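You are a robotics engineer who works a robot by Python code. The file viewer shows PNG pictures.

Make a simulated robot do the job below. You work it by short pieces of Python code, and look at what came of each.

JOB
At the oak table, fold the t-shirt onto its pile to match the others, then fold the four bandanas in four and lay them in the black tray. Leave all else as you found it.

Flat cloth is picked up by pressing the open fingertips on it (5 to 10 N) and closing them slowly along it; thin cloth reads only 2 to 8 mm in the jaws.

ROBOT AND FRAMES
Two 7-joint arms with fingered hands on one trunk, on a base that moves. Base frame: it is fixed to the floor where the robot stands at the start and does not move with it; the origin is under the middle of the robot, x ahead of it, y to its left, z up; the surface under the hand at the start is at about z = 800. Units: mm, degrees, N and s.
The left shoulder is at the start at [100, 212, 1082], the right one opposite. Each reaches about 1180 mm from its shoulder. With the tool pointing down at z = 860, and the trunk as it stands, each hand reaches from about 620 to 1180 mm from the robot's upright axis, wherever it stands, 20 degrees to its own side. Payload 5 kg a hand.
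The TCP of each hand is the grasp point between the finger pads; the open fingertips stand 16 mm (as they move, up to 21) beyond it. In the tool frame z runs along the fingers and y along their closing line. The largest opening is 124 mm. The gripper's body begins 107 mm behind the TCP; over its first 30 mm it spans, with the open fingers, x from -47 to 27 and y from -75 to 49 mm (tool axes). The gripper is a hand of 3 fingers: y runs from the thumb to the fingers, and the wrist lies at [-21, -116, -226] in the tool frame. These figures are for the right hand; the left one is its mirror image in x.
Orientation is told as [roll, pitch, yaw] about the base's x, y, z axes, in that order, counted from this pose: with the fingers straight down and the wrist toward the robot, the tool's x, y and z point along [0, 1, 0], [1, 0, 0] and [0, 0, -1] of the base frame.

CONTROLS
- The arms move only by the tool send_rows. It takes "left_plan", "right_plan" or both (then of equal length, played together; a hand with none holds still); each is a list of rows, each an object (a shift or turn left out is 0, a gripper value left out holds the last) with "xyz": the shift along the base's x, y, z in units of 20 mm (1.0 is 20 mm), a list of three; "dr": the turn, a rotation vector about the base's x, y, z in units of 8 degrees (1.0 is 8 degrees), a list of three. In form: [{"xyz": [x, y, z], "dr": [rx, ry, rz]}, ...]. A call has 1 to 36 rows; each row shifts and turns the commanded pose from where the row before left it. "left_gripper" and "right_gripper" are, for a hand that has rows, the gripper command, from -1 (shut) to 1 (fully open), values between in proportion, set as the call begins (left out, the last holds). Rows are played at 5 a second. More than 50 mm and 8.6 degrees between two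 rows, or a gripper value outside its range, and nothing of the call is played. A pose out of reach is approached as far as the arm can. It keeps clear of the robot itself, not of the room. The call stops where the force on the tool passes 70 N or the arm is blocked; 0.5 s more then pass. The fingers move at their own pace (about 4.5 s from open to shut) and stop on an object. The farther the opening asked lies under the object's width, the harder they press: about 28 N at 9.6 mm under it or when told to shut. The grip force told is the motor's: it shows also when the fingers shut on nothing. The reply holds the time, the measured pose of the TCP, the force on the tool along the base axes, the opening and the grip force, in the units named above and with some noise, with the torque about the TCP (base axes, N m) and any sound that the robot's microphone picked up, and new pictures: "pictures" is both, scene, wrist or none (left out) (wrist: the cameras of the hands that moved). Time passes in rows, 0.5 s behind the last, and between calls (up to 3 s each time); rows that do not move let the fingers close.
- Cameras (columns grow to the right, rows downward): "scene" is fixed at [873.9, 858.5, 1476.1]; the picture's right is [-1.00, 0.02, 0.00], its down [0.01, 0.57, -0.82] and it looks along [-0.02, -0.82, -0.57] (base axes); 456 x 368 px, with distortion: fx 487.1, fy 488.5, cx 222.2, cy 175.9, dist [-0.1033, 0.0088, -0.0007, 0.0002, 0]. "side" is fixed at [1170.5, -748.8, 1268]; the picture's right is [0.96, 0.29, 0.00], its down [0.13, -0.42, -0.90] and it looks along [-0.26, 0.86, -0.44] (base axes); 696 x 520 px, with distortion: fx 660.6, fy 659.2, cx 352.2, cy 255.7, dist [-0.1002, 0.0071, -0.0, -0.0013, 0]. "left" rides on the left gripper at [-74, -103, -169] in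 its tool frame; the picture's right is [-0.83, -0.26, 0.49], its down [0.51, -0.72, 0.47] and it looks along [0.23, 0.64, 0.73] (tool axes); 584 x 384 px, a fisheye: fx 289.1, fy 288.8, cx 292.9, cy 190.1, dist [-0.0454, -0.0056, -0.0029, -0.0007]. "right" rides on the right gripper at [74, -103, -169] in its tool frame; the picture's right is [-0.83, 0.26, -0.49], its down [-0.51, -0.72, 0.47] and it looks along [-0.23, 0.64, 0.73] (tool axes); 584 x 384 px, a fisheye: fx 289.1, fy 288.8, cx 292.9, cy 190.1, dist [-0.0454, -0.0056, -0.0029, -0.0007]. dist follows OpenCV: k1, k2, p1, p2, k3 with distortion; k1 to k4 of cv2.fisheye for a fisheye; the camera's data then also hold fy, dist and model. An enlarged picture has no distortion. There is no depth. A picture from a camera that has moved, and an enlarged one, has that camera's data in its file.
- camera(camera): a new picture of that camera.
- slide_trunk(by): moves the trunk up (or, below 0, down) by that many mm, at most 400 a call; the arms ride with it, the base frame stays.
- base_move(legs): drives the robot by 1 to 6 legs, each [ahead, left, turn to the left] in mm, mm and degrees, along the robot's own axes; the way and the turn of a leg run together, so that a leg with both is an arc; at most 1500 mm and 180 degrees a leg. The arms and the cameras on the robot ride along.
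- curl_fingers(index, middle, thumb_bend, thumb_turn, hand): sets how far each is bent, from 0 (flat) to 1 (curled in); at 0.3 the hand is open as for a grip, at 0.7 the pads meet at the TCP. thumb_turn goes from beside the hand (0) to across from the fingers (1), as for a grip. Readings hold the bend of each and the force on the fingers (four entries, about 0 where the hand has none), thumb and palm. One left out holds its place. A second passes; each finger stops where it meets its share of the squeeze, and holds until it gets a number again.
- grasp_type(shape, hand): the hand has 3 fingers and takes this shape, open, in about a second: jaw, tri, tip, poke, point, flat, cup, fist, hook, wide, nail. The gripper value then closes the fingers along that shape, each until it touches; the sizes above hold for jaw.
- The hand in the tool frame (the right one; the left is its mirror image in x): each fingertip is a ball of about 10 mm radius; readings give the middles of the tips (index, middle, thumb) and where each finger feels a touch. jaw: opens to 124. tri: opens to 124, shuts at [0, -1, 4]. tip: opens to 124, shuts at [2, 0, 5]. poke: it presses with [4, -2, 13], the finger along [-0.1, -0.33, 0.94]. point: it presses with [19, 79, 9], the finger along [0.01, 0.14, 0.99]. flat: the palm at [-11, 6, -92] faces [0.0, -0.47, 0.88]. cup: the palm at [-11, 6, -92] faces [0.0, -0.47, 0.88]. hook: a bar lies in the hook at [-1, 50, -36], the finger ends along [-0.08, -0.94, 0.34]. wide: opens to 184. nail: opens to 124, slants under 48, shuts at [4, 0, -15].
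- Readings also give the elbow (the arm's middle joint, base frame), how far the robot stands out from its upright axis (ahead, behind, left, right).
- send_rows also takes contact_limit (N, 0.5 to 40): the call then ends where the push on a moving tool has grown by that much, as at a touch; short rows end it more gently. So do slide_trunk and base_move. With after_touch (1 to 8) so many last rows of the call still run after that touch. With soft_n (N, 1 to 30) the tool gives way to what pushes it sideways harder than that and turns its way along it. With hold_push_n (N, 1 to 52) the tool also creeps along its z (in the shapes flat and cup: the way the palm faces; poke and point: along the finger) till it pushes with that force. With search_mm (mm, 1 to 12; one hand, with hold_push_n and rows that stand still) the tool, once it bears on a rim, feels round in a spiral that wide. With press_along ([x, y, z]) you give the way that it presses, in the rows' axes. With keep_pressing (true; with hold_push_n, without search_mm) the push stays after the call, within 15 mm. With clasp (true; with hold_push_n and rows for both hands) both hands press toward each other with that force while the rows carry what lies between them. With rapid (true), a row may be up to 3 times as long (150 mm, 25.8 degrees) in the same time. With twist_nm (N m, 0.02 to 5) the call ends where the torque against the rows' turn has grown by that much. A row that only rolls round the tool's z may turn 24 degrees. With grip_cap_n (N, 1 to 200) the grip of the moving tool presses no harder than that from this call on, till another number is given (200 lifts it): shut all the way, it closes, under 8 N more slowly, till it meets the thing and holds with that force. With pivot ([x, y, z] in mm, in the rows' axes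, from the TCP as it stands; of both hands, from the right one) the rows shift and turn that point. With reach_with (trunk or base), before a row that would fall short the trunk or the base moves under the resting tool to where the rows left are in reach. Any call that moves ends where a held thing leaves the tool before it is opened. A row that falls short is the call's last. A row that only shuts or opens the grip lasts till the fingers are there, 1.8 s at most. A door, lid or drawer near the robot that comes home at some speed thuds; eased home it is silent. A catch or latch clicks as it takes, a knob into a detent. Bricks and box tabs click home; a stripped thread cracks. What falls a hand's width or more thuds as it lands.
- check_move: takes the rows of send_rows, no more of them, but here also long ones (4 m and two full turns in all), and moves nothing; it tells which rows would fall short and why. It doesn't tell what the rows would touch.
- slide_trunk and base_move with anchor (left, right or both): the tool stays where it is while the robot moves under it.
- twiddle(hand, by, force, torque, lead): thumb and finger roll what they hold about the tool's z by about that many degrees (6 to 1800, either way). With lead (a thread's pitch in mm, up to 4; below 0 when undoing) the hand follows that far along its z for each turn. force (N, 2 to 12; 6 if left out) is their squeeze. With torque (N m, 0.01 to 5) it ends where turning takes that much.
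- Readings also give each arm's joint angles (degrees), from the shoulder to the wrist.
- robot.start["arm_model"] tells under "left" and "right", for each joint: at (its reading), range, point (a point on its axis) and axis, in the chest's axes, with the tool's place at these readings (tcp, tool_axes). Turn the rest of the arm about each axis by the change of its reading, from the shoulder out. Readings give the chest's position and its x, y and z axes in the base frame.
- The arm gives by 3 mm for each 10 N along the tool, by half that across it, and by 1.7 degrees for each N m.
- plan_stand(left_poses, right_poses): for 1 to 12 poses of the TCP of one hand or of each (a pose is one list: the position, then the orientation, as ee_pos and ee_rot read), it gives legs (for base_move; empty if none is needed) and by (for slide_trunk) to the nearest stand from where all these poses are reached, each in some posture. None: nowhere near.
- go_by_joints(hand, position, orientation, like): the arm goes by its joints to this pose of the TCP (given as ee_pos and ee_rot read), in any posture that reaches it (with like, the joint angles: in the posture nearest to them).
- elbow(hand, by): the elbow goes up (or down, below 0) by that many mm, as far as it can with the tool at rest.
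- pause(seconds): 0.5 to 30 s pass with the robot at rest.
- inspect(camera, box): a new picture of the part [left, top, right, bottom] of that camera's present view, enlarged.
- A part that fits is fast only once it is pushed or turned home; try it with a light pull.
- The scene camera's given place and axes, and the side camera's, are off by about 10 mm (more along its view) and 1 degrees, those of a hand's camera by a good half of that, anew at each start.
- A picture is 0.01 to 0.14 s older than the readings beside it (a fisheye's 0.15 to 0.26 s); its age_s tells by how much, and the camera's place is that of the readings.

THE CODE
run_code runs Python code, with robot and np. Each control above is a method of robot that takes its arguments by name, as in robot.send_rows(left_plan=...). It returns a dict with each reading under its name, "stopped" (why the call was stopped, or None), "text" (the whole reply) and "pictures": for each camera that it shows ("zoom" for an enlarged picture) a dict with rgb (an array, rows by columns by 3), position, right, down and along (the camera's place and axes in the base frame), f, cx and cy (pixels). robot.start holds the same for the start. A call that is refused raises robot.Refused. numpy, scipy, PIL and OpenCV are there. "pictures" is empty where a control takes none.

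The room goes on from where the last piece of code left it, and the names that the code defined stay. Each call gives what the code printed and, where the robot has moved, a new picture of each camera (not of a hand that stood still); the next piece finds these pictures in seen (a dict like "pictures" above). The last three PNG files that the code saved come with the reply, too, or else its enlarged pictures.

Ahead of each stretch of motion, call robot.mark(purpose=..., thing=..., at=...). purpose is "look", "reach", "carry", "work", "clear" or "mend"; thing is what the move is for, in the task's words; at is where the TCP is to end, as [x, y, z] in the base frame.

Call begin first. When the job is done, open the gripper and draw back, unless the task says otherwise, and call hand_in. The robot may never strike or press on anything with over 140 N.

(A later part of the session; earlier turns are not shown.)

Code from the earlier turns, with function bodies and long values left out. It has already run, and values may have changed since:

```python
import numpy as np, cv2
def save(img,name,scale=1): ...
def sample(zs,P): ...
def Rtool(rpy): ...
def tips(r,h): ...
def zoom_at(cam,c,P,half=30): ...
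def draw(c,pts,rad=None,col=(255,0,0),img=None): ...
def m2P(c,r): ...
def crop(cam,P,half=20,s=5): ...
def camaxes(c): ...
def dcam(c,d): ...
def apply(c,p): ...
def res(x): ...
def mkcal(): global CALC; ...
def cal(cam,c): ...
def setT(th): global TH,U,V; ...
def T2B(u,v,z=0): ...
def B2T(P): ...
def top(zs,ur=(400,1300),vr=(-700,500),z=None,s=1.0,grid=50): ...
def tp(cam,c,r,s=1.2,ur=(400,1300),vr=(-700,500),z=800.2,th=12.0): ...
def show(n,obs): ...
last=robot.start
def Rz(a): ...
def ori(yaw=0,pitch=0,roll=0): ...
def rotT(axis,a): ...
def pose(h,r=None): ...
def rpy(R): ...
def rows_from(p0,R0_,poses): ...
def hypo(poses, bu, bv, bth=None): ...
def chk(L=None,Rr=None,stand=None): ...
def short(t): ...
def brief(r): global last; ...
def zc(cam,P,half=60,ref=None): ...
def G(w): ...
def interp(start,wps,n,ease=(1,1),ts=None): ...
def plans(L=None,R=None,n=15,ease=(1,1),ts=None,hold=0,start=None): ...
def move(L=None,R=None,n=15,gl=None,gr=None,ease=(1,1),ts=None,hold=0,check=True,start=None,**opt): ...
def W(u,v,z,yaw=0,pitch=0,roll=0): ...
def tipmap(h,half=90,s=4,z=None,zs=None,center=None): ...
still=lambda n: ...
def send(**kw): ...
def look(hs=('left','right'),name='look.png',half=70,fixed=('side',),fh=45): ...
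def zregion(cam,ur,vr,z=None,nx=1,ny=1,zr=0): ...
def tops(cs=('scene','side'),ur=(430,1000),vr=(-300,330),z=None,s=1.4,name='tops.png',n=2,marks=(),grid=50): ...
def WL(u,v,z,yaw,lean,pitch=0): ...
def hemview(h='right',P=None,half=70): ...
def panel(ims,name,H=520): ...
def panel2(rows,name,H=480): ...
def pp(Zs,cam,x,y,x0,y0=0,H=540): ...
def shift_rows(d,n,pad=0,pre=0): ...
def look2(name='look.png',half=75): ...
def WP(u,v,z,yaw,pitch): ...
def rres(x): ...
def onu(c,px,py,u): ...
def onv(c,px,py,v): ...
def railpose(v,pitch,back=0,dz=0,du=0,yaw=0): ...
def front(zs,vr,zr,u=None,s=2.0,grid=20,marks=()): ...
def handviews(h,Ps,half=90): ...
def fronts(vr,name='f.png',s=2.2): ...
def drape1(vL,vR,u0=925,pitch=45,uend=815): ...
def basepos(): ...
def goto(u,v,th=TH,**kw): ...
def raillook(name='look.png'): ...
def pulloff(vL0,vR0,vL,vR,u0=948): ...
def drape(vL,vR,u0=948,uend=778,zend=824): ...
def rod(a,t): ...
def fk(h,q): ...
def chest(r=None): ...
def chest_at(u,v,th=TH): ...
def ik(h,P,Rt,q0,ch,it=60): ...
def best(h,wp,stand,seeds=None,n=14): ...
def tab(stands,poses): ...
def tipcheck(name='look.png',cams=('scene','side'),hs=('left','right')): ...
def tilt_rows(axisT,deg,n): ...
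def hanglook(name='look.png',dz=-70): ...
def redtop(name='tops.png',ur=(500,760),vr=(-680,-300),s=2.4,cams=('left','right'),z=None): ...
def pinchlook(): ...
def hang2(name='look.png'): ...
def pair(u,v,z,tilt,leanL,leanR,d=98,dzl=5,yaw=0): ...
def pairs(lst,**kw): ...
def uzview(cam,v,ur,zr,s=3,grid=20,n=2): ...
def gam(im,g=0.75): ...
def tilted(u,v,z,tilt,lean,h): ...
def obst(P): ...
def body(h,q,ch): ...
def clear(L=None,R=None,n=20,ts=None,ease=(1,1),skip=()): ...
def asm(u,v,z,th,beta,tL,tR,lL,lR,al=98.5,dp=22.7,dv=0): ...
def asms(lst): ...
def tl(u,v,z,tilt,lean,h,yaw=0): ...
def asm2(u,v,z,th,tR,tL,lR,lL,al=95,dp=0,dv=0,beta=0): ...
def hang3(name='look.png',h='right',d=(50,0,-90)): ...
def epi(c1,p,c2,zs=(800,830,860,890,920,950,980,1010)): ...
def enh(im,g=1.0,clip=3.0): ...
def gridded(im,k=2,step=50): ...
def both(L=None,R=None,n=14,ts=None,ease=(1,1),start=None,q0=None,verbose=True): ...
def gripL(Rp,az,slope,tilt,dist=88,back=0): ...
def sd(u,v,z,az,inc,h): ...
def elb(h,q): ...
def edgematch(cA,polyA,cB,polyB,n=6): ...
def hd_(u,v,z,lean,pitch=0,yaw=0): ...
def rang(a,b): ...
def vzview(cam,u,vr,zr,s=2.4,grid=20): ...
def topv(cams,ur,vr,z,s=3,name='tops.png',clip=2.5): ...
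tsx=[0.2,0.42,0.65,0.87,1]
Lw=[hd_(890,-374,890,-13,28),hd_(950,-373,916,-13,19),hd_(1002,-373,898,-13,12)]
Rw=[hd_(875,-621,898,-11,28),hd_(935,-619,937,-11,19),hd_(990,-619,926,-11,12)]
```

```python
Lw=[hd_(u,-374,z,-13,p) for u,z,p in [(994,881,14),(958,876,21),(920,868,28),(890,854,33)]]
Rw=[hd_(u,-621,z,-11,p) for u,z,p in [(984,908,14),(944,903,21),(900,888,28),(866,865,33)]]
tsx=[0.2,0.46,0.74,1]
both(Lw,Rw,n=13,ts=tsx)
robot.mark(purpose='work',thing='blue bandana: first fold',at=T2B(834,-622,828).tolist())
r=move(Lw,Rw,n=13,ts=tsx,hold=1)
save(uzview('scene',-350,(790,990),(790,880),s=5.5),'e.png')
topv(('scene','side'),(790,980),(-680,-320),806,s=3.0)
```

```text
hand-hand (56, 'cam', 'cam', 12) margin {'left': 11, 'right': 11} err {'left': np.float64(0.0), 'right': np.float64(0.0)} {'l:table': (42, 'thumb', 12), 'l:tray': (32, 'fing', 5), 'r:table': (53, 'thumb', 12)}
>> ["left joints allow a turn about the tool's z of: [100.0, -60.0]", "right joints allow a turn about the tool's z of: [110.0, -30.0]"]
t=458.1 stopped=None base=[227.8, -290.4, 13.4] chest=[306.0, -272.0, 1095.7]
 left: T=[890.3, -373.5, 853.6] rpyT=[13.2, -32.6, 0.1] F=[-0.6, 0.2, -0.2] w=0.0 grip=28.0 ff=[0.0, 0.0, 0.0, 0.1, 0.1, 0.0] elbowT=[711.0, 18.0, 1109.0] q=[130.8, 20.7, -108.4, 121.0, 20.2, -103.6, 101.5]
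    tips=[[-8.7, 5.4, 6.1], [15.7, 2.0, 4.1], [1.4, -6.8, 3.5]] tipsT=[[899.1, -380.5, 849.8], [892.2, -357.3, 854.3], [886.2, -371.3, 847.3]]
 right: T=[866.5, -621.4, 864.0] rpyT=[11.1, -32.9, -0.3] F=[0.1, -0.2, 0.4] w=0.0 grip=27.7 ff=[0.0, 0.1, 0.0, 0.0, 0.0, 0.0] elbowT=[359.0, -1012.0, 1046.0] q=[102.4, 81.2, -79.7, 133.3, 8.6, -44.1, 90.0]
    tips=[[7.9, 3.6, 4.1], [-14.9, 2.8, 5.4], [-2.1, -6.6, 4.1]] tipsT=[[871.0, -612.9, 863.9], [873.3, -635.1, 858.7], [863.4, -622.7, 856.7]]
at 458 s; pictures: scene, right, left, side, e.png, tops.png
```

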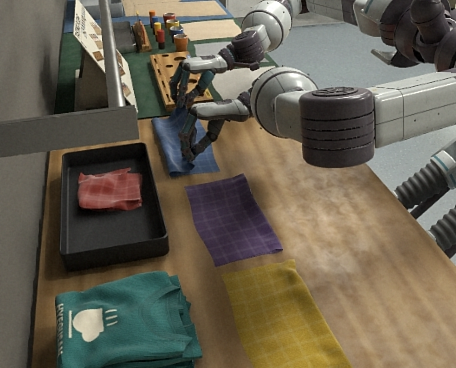

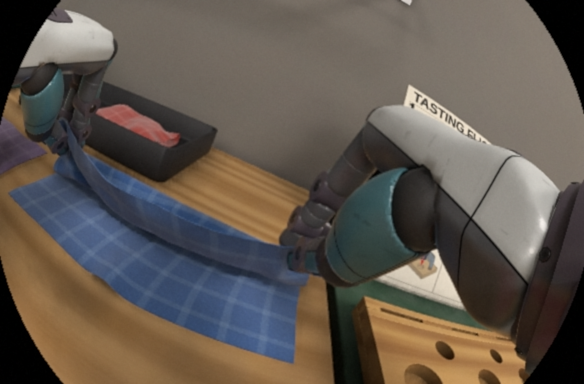

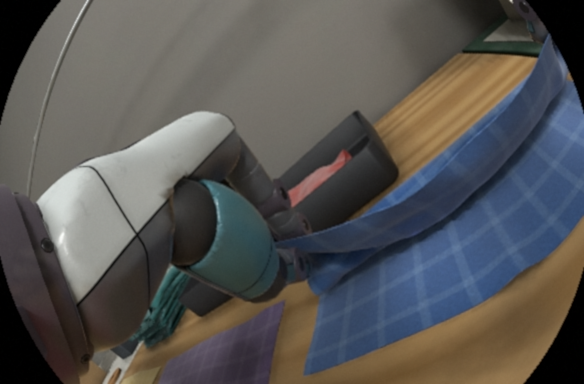

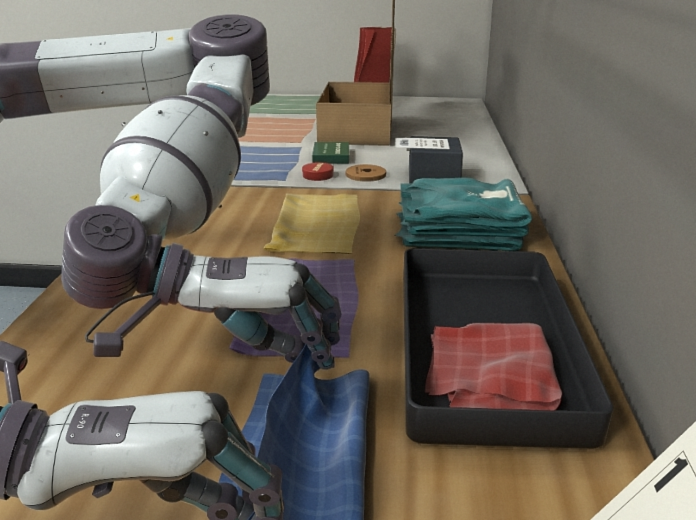

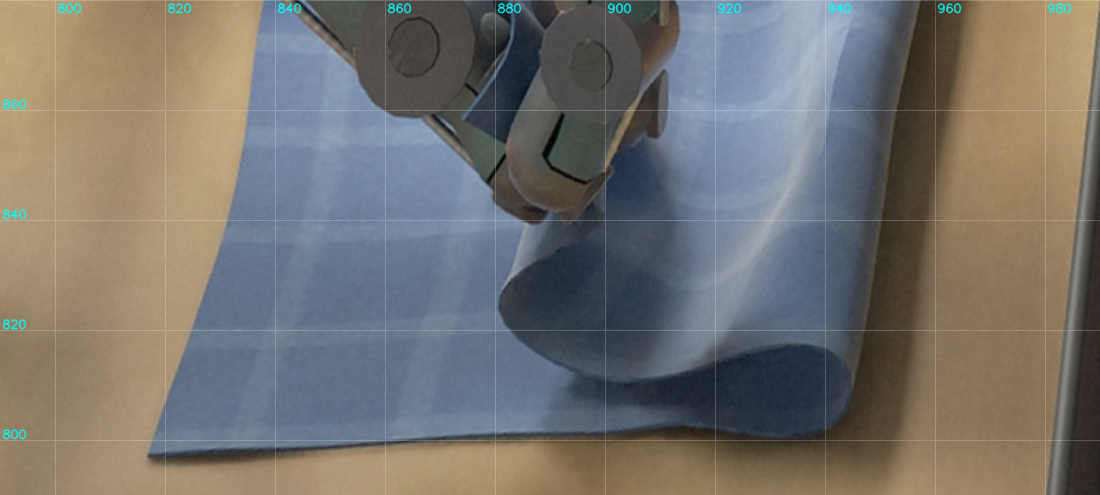

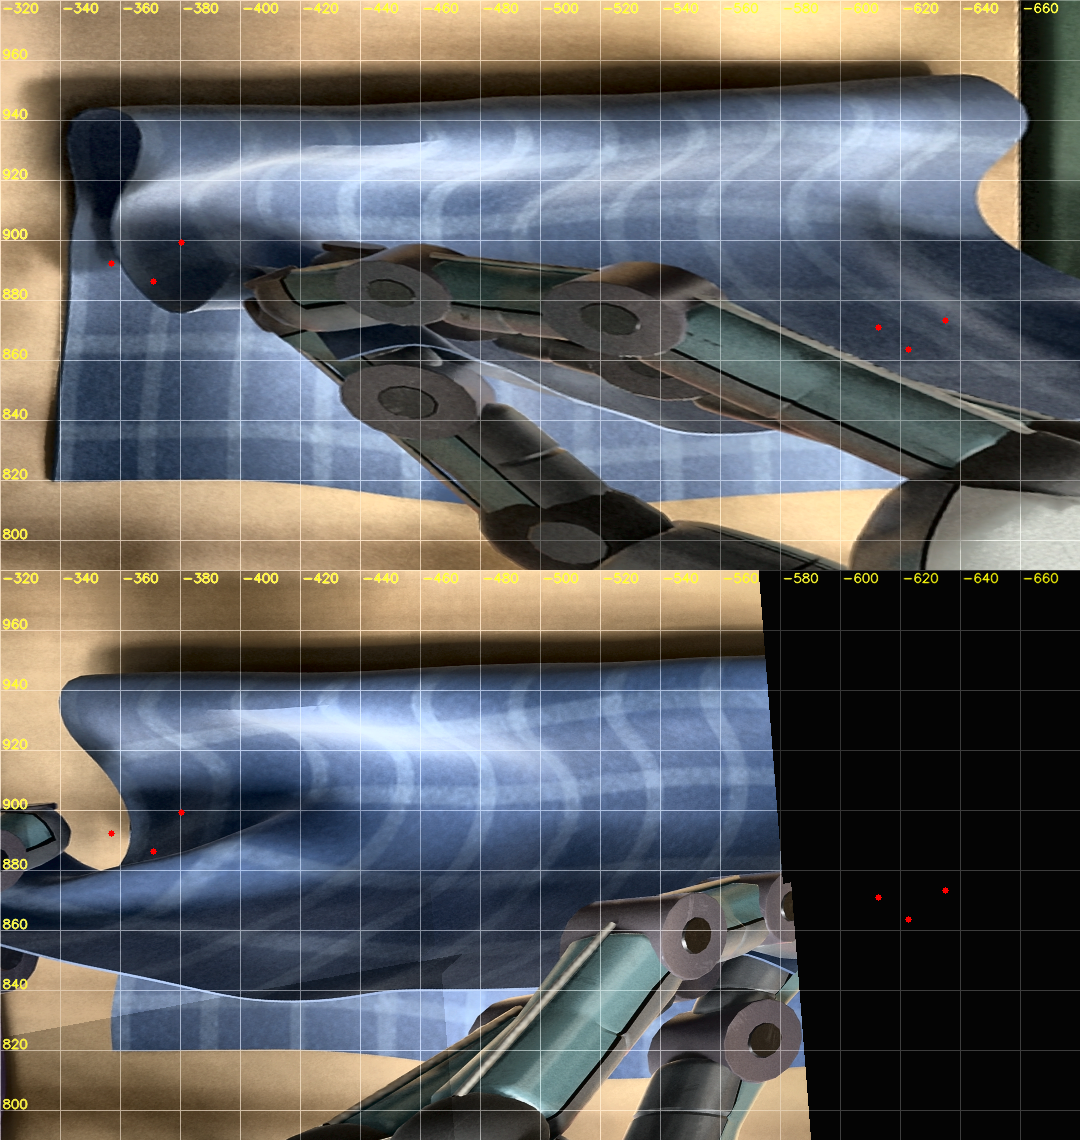

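```python
Lw=[hd_(858,-373,834,-13,36)]; Rw=[hd_(832,-622,828,-11,36)]
r=move(Lw,Rw,n=7,hold=1)
save(uzview('scene',-350,(790,990),(790,880),s=5.5),'e.png')
topv(('scene','side'),(790,980),(-680,-320),806,s=3.0)
```

```text
>> ["left joints allow a turn about the tool's z of: [100.0, -10.0]", "right joints allow a turn about the tool's z of: [110.0, -30.0]"]
t=459.8 stopped=None base=[227.8, -290.4, 13.4] chest=[306.0, -272.0, 1096.2]
 left: T=[858.3, -373.9, 834.0] rpyT=[13.0, -36.1, -0.2] F=[-0.6, 0.0, -0.3] w=0.0 grip=28.4 ff=[0.0, 0.0, 0.1, 0.0, 0.1, 0.1] elbowT=[714.0, 6.0, 1093.0] q=[128.9, 19.3, -111.7, 124.6, 14.8, -108.9, 105.5]
    tips=[[-8.7, 5.4, 6.1], [15.7, 2.0, 4.1], [1.4, -6.8, 3.5]] tipsT=[[867.3, -381.0, 830.8], [860.2, -357.6, 834.8], [854.6, -371.7, 827.5]]
 right: T=[831.8, -621.7, 828.2] rpyT=[10.8, -35.8, -0.1] F=[0.2, -0.2, 0.6] w=0.0 grip=28.1 ff=[0.0, 0.0, 0.0, 0.1, 0.0, 0.0] elbowT=[337.0, -1016.0, 1044.0] q=[95.4, 83.5, -81.4, 136.4, -7.7, -44.7, 100.4]
    tips=[[7.9, 3.6, 4.1], [-14.9, 2.8, 5.4], [-2.1, -6.6, 4.1]] tipsT=[[836.2, -613.2, 828.2], [838.8, -635.3, 823.3], [829.0, -623.0, 820.8]]
at 460 s; pictures: scene, right, left, side, e.png, tops.png
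```

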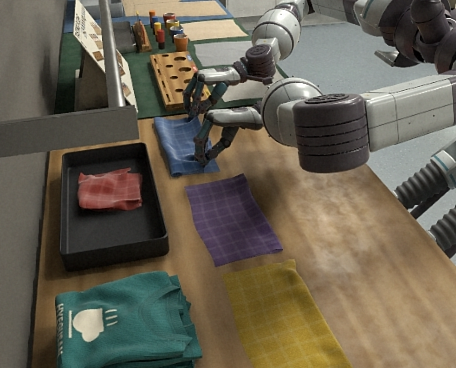

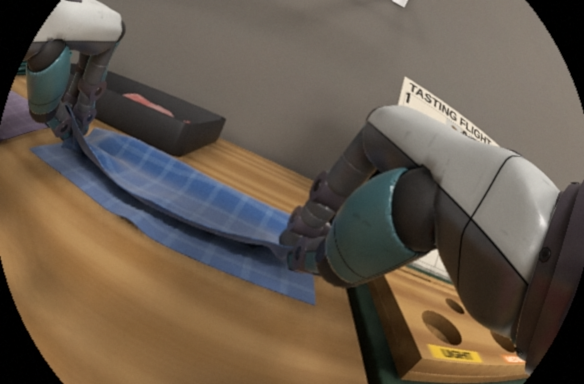

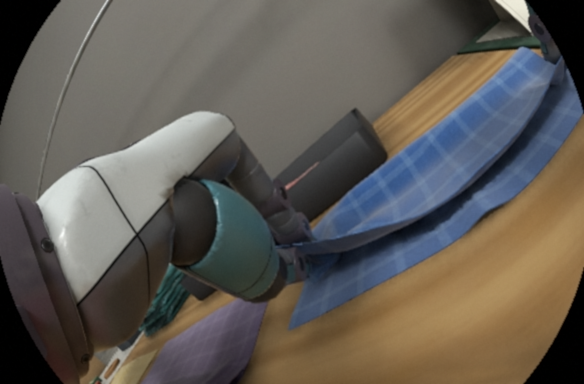

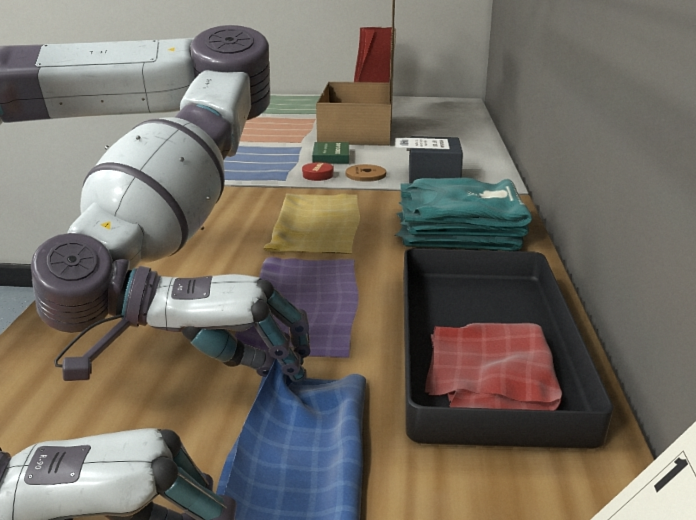

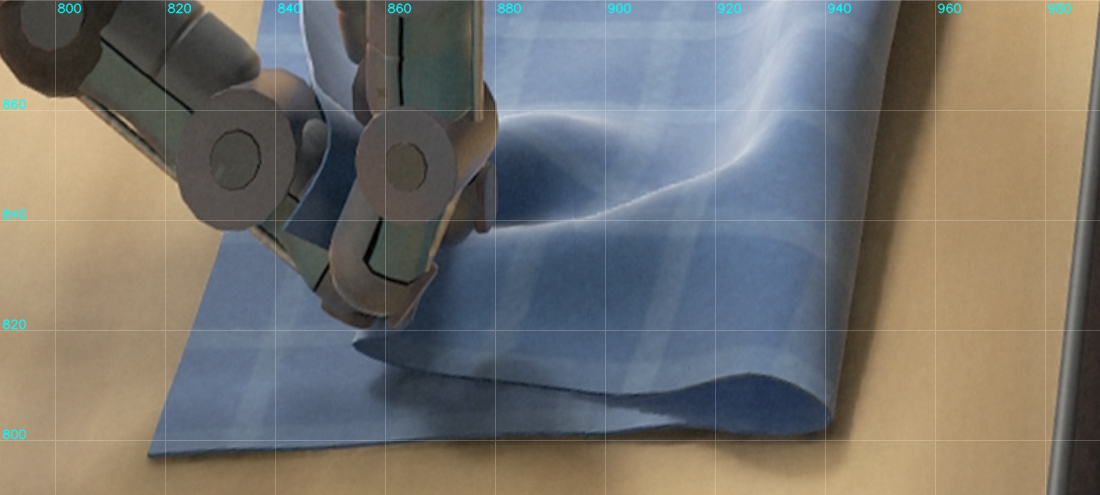

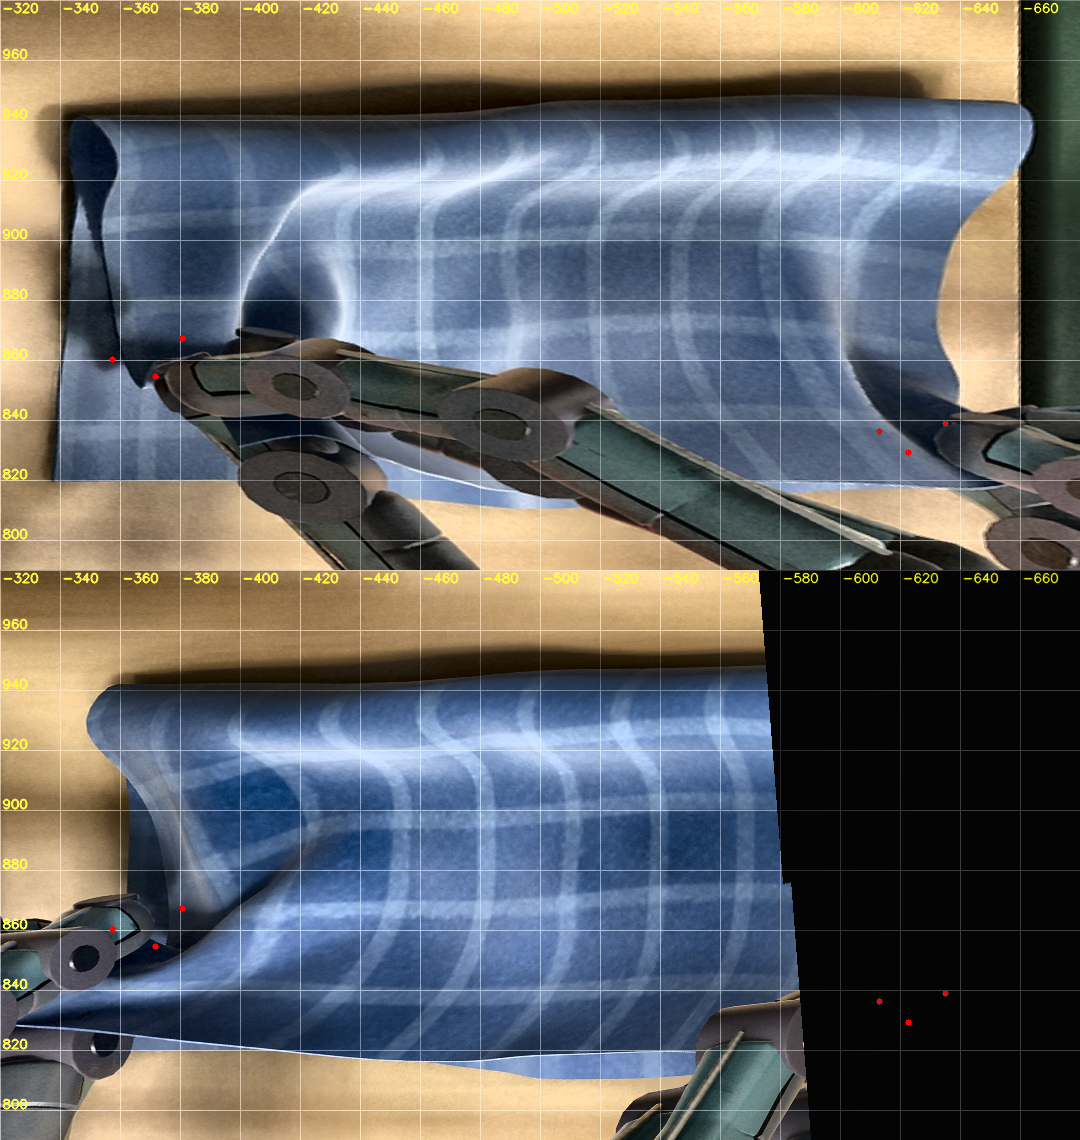

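```python
Lw=[hd_(858,-373,838,-12,35),hd_(840,-371,868,-8,31),hd_(868,-420,905,-2,18,-40),tilted(922,-494,868,0,0,'left')]
Rw=[hd_(832,-622,832,-10,35),hd_(815,-624,860,-8,31),hd_(790,-590,905,-4,24,40),tilted(790,-510,895,28,-6,'right')]
tsx=[0.17,0.36,0.66,1]
qs,en=both(Lw,Rw,n=26,ts=tsx,ease=(0,1)); print({h:np.round(q).tolist() for h,q in qs.items()})
robot.mark(purpose='clear',thing='blue bandana',at=Lw[-1][0].tolist())
r=move(Lw,Rw,n=26,ts=tsx,ease=(0,1),gl=48,gr=44)
if r:
    topv(('left','right'),(780,980),(-680,-320),803,s=2.8,clip=1.5)
    topv(('scene','side'),(780,980),(-680,-320),803,s=2.8,name='b.png',clip=1.5)
```

```text
hand-hand (52, 'cam', 'cam', 0) margin {'left': 6, 'right': 4} err {'left': np.float64(0.0), 'right': np.float64(0.0)} {'l:table': (20, 'thumb', 0), 'r:table': (15, 'thumb', 0)}
{'left': [134.0, 18.0, -101.0, 83.0, 119.0, -51.0, -35.0], 'right': [113.0, 73.0, -74.0, 128.0, 97.0, -46.0, -49.0]}
>> ["left joints allow a turn about the tool's z of: [130.0, -210.0]", "right joints allow a turn about the tool's z of: [60.0, -170.0]"]
t=465.4 stopped=None base=[227.8, -290.5, 13.4] chest=[305.9, -272.1, 1097.6]
 left: T=[922.3, -493.5, 867.5] rpyT=[0.0, -0.2, -90.0] F=[-0.1, 0.0, 0.2] w=47.4 grip=0.0 ff=[0.0, 0.1, 0.0, 0.1, 0.0, 0.0] elbowT=[714.0, -1.0, 1138.0] q=[133.4, 18.5, -99.7, 83.0, 118.1, -51.2, -35.1]
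    tips=[[-7.9, 33.0, 4.7], [16.2, 34.3, 5.8], [-0.4, -34.8, 3.3]] tipsT=[[914.4, -526.5, 862.9], [938.5, -527.8, 861.8], [921.9, -458.7, 864.1]]
 right: T=[790.4, -510.5, 894.4] rpyT=[-28.0, -5.2, 93.0] F=[0.3, -0.1, 0.6] w=43.4 grip=0.1 ff=[0.0, 0.0, 0.0, 0.2, 0.0, 0.0] elbowT=[431.0, -991.0, 1057.0] q=[113.5, 72.7, -74.8, 128.3, 97.5, -45.7, -49.2]
    tips=[[9.4, 32.0, 5.0], [-16.4, 32.2, 5.4], [-0.7, -32.7, 4.2]] tipsT=[[782.7, -478.2, 888.5], [805.7, -477.9, 900.2], [794.6, -542.6, 888.1]]
at 465 s; pictures: scene, right, left, side, tops.png, b.png
```

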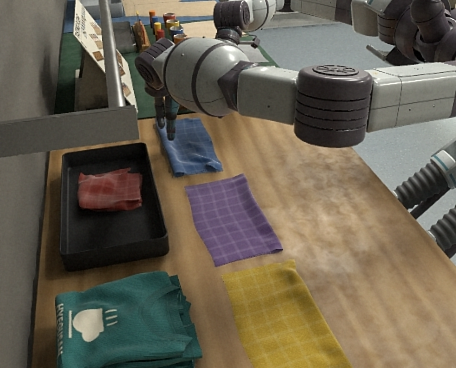

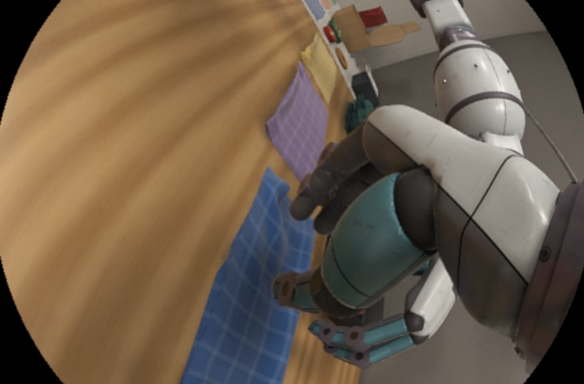

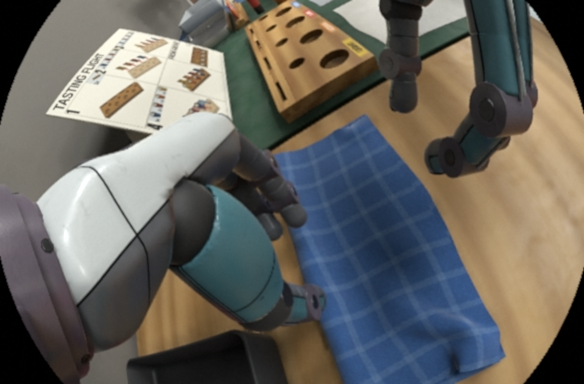

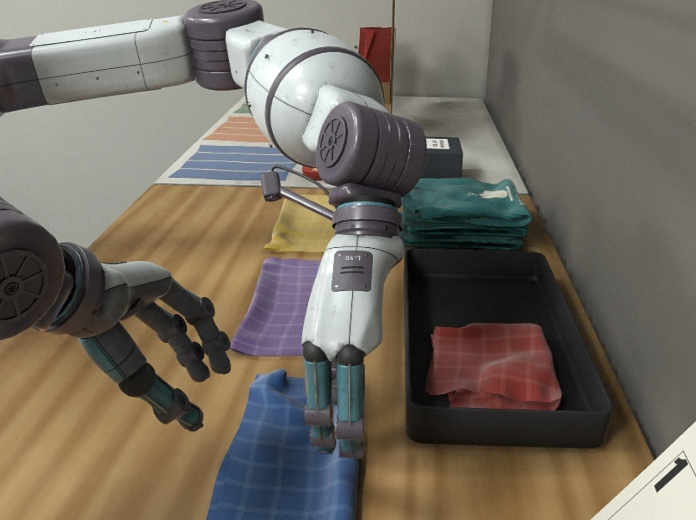

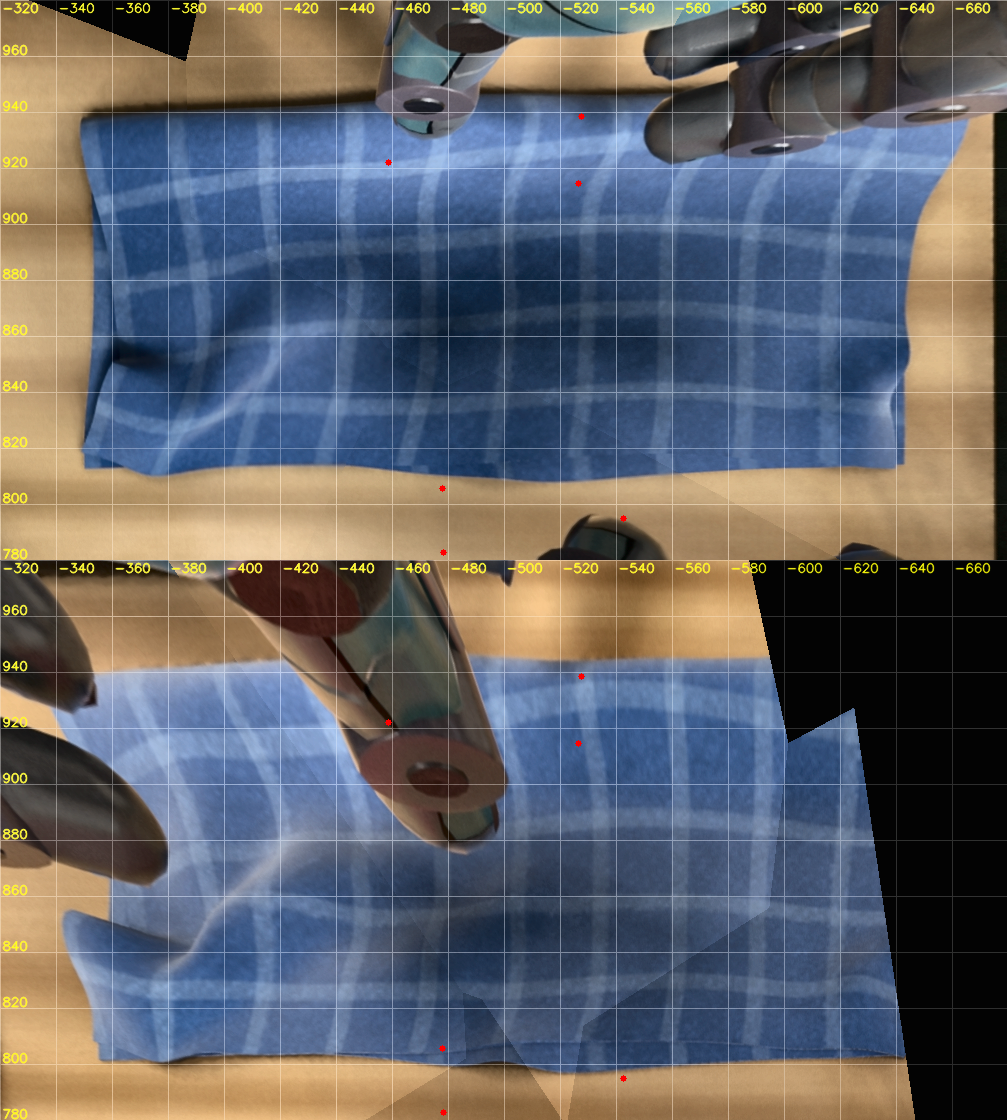

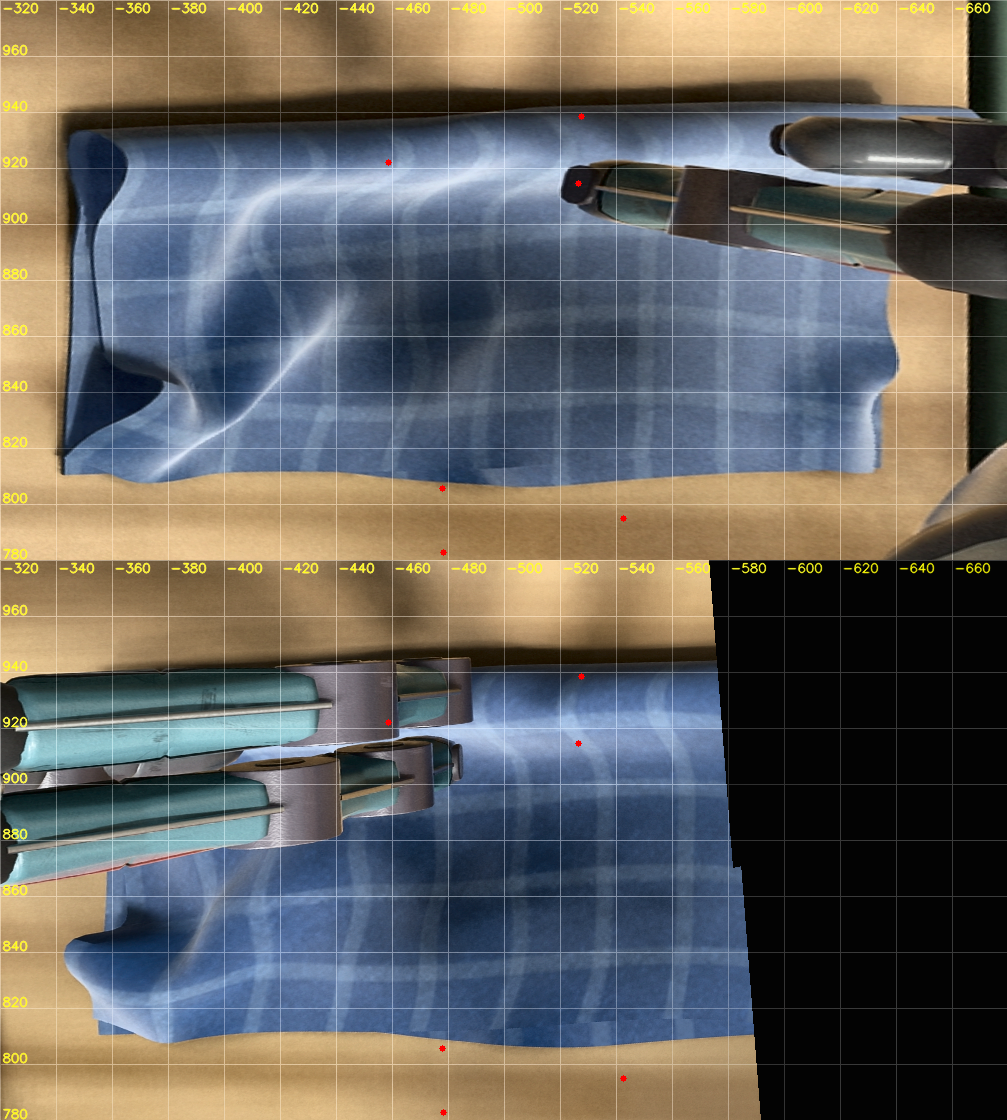

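```python
robot.mark(purpose='reach',thing='blue bandana: middle of its fold',at=T2B(917,-497,820).tolist())
r=move([tilted(917,-497,836,1,1.7,'left')],None,n=4,ease=(1,0))
r=send(left_plan=shift_rows((0,0,-11),3,pad=6),hold_push_n=9)
```

```text
>> ["left joints allow a turn about the tool's z of: [140.0, -30.0]"]
t=466.6 stopped=None base=[227.8, -290.4, 13.4] chest=[306.3, -271.9, 1095.9]
 left: T=[916.8, -497.2, 835.8] rpyT=[0.9, -1.5, -90.0] F=[-0.1, -0.2, 0.0] w=47.4 grip=0.1 ff=[0.1, 0.0, 0.0, 0.0, 0.0, 0.1] elbowT=[714.0, 4.0, 1122.0] q=[131.8, 19.0, -101.1, 84.9, 116.5, -47.2, -35.1]
    tips=[[-7.9, 33.0, 4.7], [16.2, 34.3, 5.8], [-0.4, -34.8, 3.3]] tipsT=[[909.0, -530.3, 831.8], [933.1, -531.7, 831.2], [916.5, -462.5, 831.6]]
 right: T=[790.1, -510.7, 894.6] rpyT=[-28.0, -5.2, 92.9] F=[0.2, -0.3, 0.5] w=43.4 grip=0.0 ff=[0.0, 0.1, 0.0, 0.0, 0.1, 0.0] elbowT=[430.0, -991.0, 1055.0] q=[113.7, 72.7, -74.6, 128.3, 97.7, -45.9, -49.1]
    tips=[[9.4, 32.0, 5.0], [-16.4, 32.2, 5.4], [-0.7, -32.7, 4.2]] tipsT=[[782.5, -478.4, 888.7], [805.5, -478.1, 900.4], [794.3, -542.8, 888.3]]
t=468.8 stopped=None base=[227.8, -290.4, 13.4] chest=[305.4, -272.1, 1095.9]
 left: T=[916.2, -497.3, 821.8] rpyT=[1.1, -1.1, -89.9] F=[0.3, 0.3, 10.2] w=48.0 grip=0.1 ff=[0.0, 0.1, 0.1, 0.0, 3.5, 0.0] elbowT=[715.0, 2.0, 1113.0] q=[130.7, 18.8, -101.1, 84.7, 115.1, -46.9, -34.8]
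    tips=[[-7.9, 33.0, 4.7], [16.2, 34.3, 5.8], [-0.5, -35.2, 2.8]] tipsT=[[908.5, -530.4, 817.6], [932.6, -531.7, 817.0], [915.7, -462.2, 818.3]]
 right: T=[788.9, -510.1, 895.5] rpyT=[-28.1, -5.2, 92.9] F=[0.2, -0.3, 0.5] w=43.4 grip=0.0 ff=[0.1, 0.1, 0.1, 0.0, 0.0, 0.0] elbowT=[430.0, -991.0, 1055.0] q=[113.7, 72.8, -74.6, 128.4, 97.7, -45.9, -49.0]
    tips=[[9.4, 32.0, 5.0], [-16.4, 32.2, 5.4], [-0.7, -32.7, 4.2]] tipsT=[[781.3, -477.8, 889.6], [804.3, -477.5, 901.4], [793.2, -542.2, 889.2]]
at 469 s; pictures: scene, left, side
```

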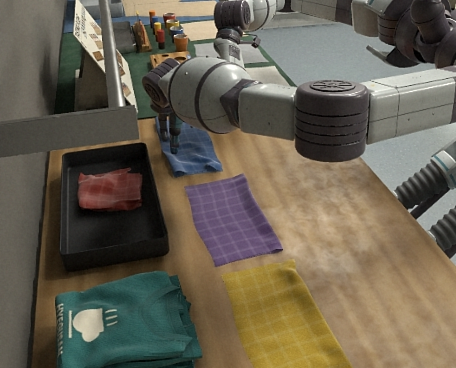

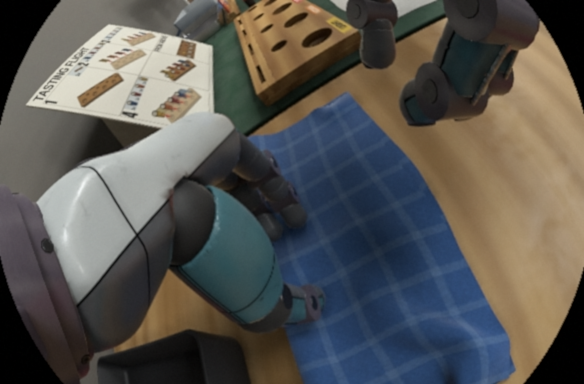

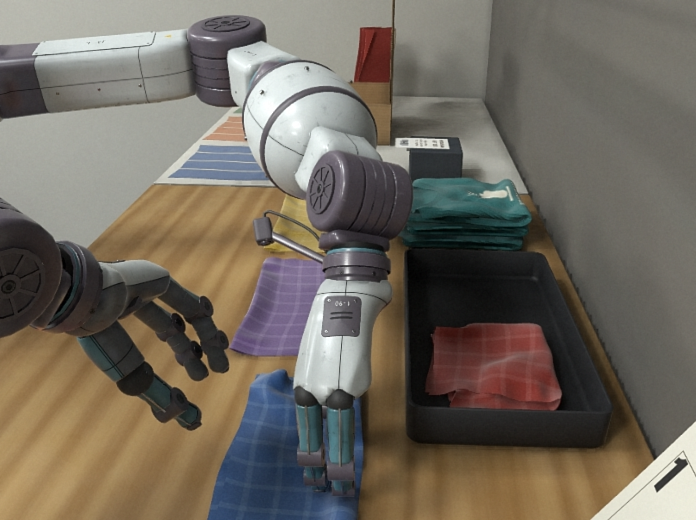

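```python
Pc=pose('left')[0]+T2B(0,0,-10)
o=[zc('left',Pc,80)['rgb'],zc('side',Pc,55)['rgb'],zc('right',Pc,45)['rgb'],zc('scene',Pc,22)['rgb']]
panel2([o[:2],o[2:]],'look.png',H=520)
print([l for l in last['text'].split('\n') if 'touch' in l or 'torque' in l])
```

```text
['left_torque: [0.43, 0.05, 0.0]', 'left_touch: [-, -, [-4.7, -40.5, 15.9]]', 'right_torque: [-0.02, 0.04, 0.01]']
at 469 s; pictures: look.png
```

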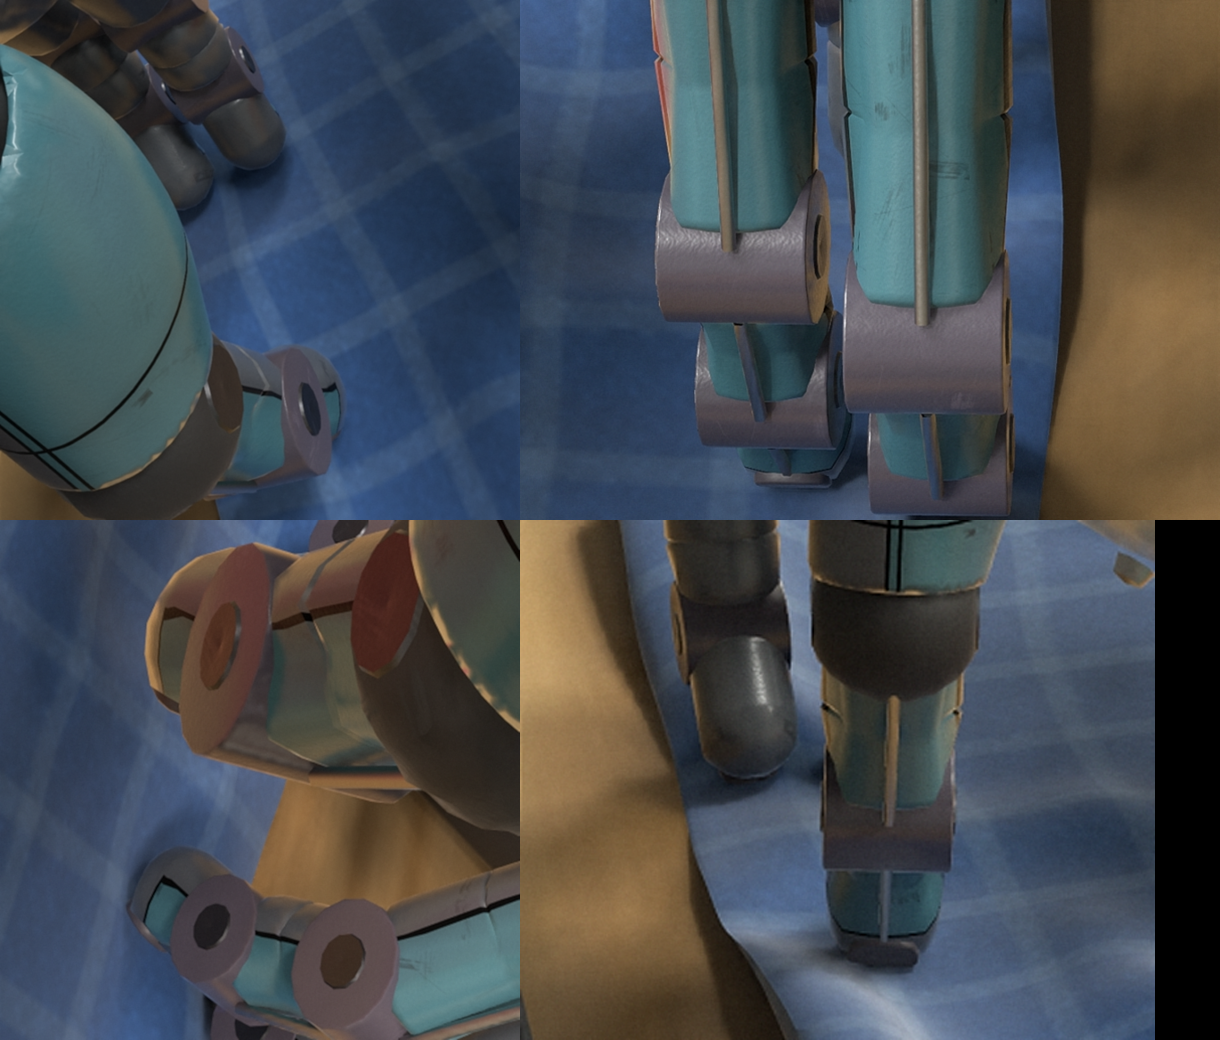

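```python
def tq(h):
    t=np.array(last[h+'_torque']); F=np.array(last[h+'_wrist_force']); tT=B2T(t); print(h,'F',F,'torque T',np.round(tT,2),'centre of push dv,du',np.round([1000*tT[0]/max(F[2],1),-1000*tT[1]/max(F[2],1)],1))
r=send(left_plan=tilt_rows((1,0,0),2.5,4),hold_push_n=9); tq('left')
```

```text
t=470.1 stopped=None base=[227.8, -290.4, 13.4] chest=[305.4, -272.0, 1095.9]
 left: T=[916.2, -497.8, 821.5] rpyT=[1.2, 0.3, -89.9] F=[0.5, 0.6, 9.8] w=48.0 grip=0.1 ff=[3.4, 0.0, 0.1, 0.1, 0.0, 0.1] elbowT=[716.0, -3.0, 1117.0] q=[131.2, 18.2, -101.6, 84.4, 114.4, -47.6, -33.9]
    tips=[[-8.0, 34.0, 3.3], [15.9, 32.9, 5.6], [-0.6, -35.0, 3.7]] tipsT=[[908.3, -531.8, 817.9], [932.3, -530.6, 816.1], [915.6, -462.8, 818.0]]
 right: T=[789.1, -510.0, 895.4] rpyT=[-28.0, -5.2, 92.9] F=[0.2, -0.3, 0.4] w=43.4 grip=0.0 ff=[0.1, 0.0, 0.1, 0.0, 0.0, 0.0] elbowT=[430.0, -991.0, 1055.0] q=[113.7, 72.8, -74.6, 128.4, 97.7, -45.9, -49.0]
    tips=[[9.4, 32.0, 5.0], [-16.4, 32.2, 5.4], [-0.7, -32.7, 4.2]] tipsT=[[781.5, -477.7, 889.5], [804.4, -477.4, 901.2], [793.3, -542.1, 889.1]]
left F [0.5 0.6 9.8] torque T [-0.22 -0.01  0.05] centre of push dv,du [-22.3   1.2]
at 470 s; pictures: scene, side
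```

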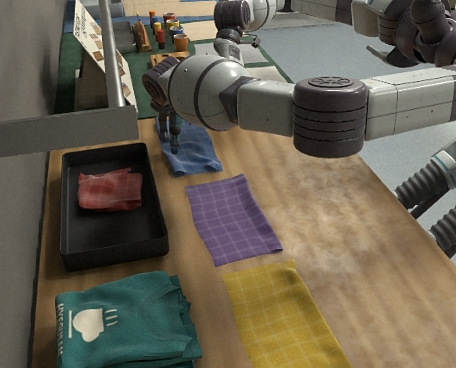

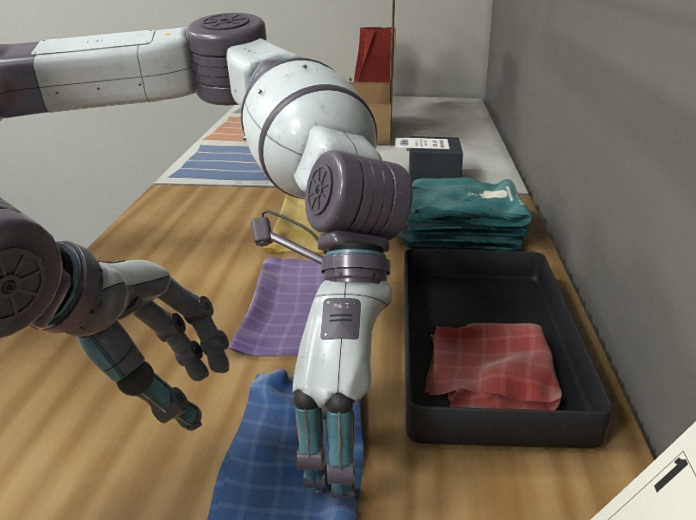

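```python
robot.mark(purpose='work',thing='blue bandana: pinch up the middle of its fold',at=T2B(916,-497,821).tolist())
r=send(left_plan=tilt_rows((1,0,0),-0.7,11),left_gripper=-1,hold_push_n=8); tq('left')
topv(('left','scene'),(780,980),(-680,-320),803,s=2.8,clip=1.5)
Pc=T2B(865,-497,812)
o=[zc('left',Pc,130)['rgb'],zc('side',Pc,110)['rgb'],zc('right',Pc,110)['rgb'],zc('scene',Pc,45)['rgb']]
panel2([o[:2],o[2:]],'look.png',H=520)
```

```text
t=472.7 stopped=None base=[227.7, -290.4, 13.4] chest=[305.4, -272.0, 1095.8]
 left: T=[916.2, -497.5, 822.2] rpyT=[1.3, 0.0, -89.7] F=[-1.1, 0.4, 8.0] w=0.0 grip=27.8 ff=[0.0, 0.0, 0.0, 0.2, 0.1, 0.1] elbowT=[716.0, -2.0, 1116.0] q=[131.2, 18.4, -101.5, 84.6, 114.3, -47.5, -33.8]
    tips=[[-8.3, 7.0, 4.5], [16.5, 5.2, 5.6], [0.1, -11.8, 3.7]] tipsT=[[908.0, -504.5, 817.5], [932.8, -502.6, 817.0], [916.3, -485.7, 818.5]]
 right: T=[789.1, -509.9, 895.4] rpyT=[-28.0, -5.2, 92.9] F=[0.1, -0.3, 0.5] w=43.4 grip=0.1 ff=[0.0, 0.0, 0.1, 0.0, 0.0, 0.1] elbowT=[430.0, -991.0, 1055.0] q=[113.7, 72.8, -74.6, 128.4, 97.7, -45.9, -49.0]
    tips=[[9.4, 32.0, 5.0], [-16.4, 32.2, 5.4], [-0.7, -32.7, 4.2]] tipsT=[[781.5, -477.6, 889.5], [804.5, -477.3, 901.2], [793.3, -542.0, 889.1]]
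left F [-1.1  0.4  8. ] torque T [ 0.13 -0.02  0.01] centre of push dv,du [16.1  2.4]
at 473 s; pictures: scene, left, side, tops.png, look.png
```

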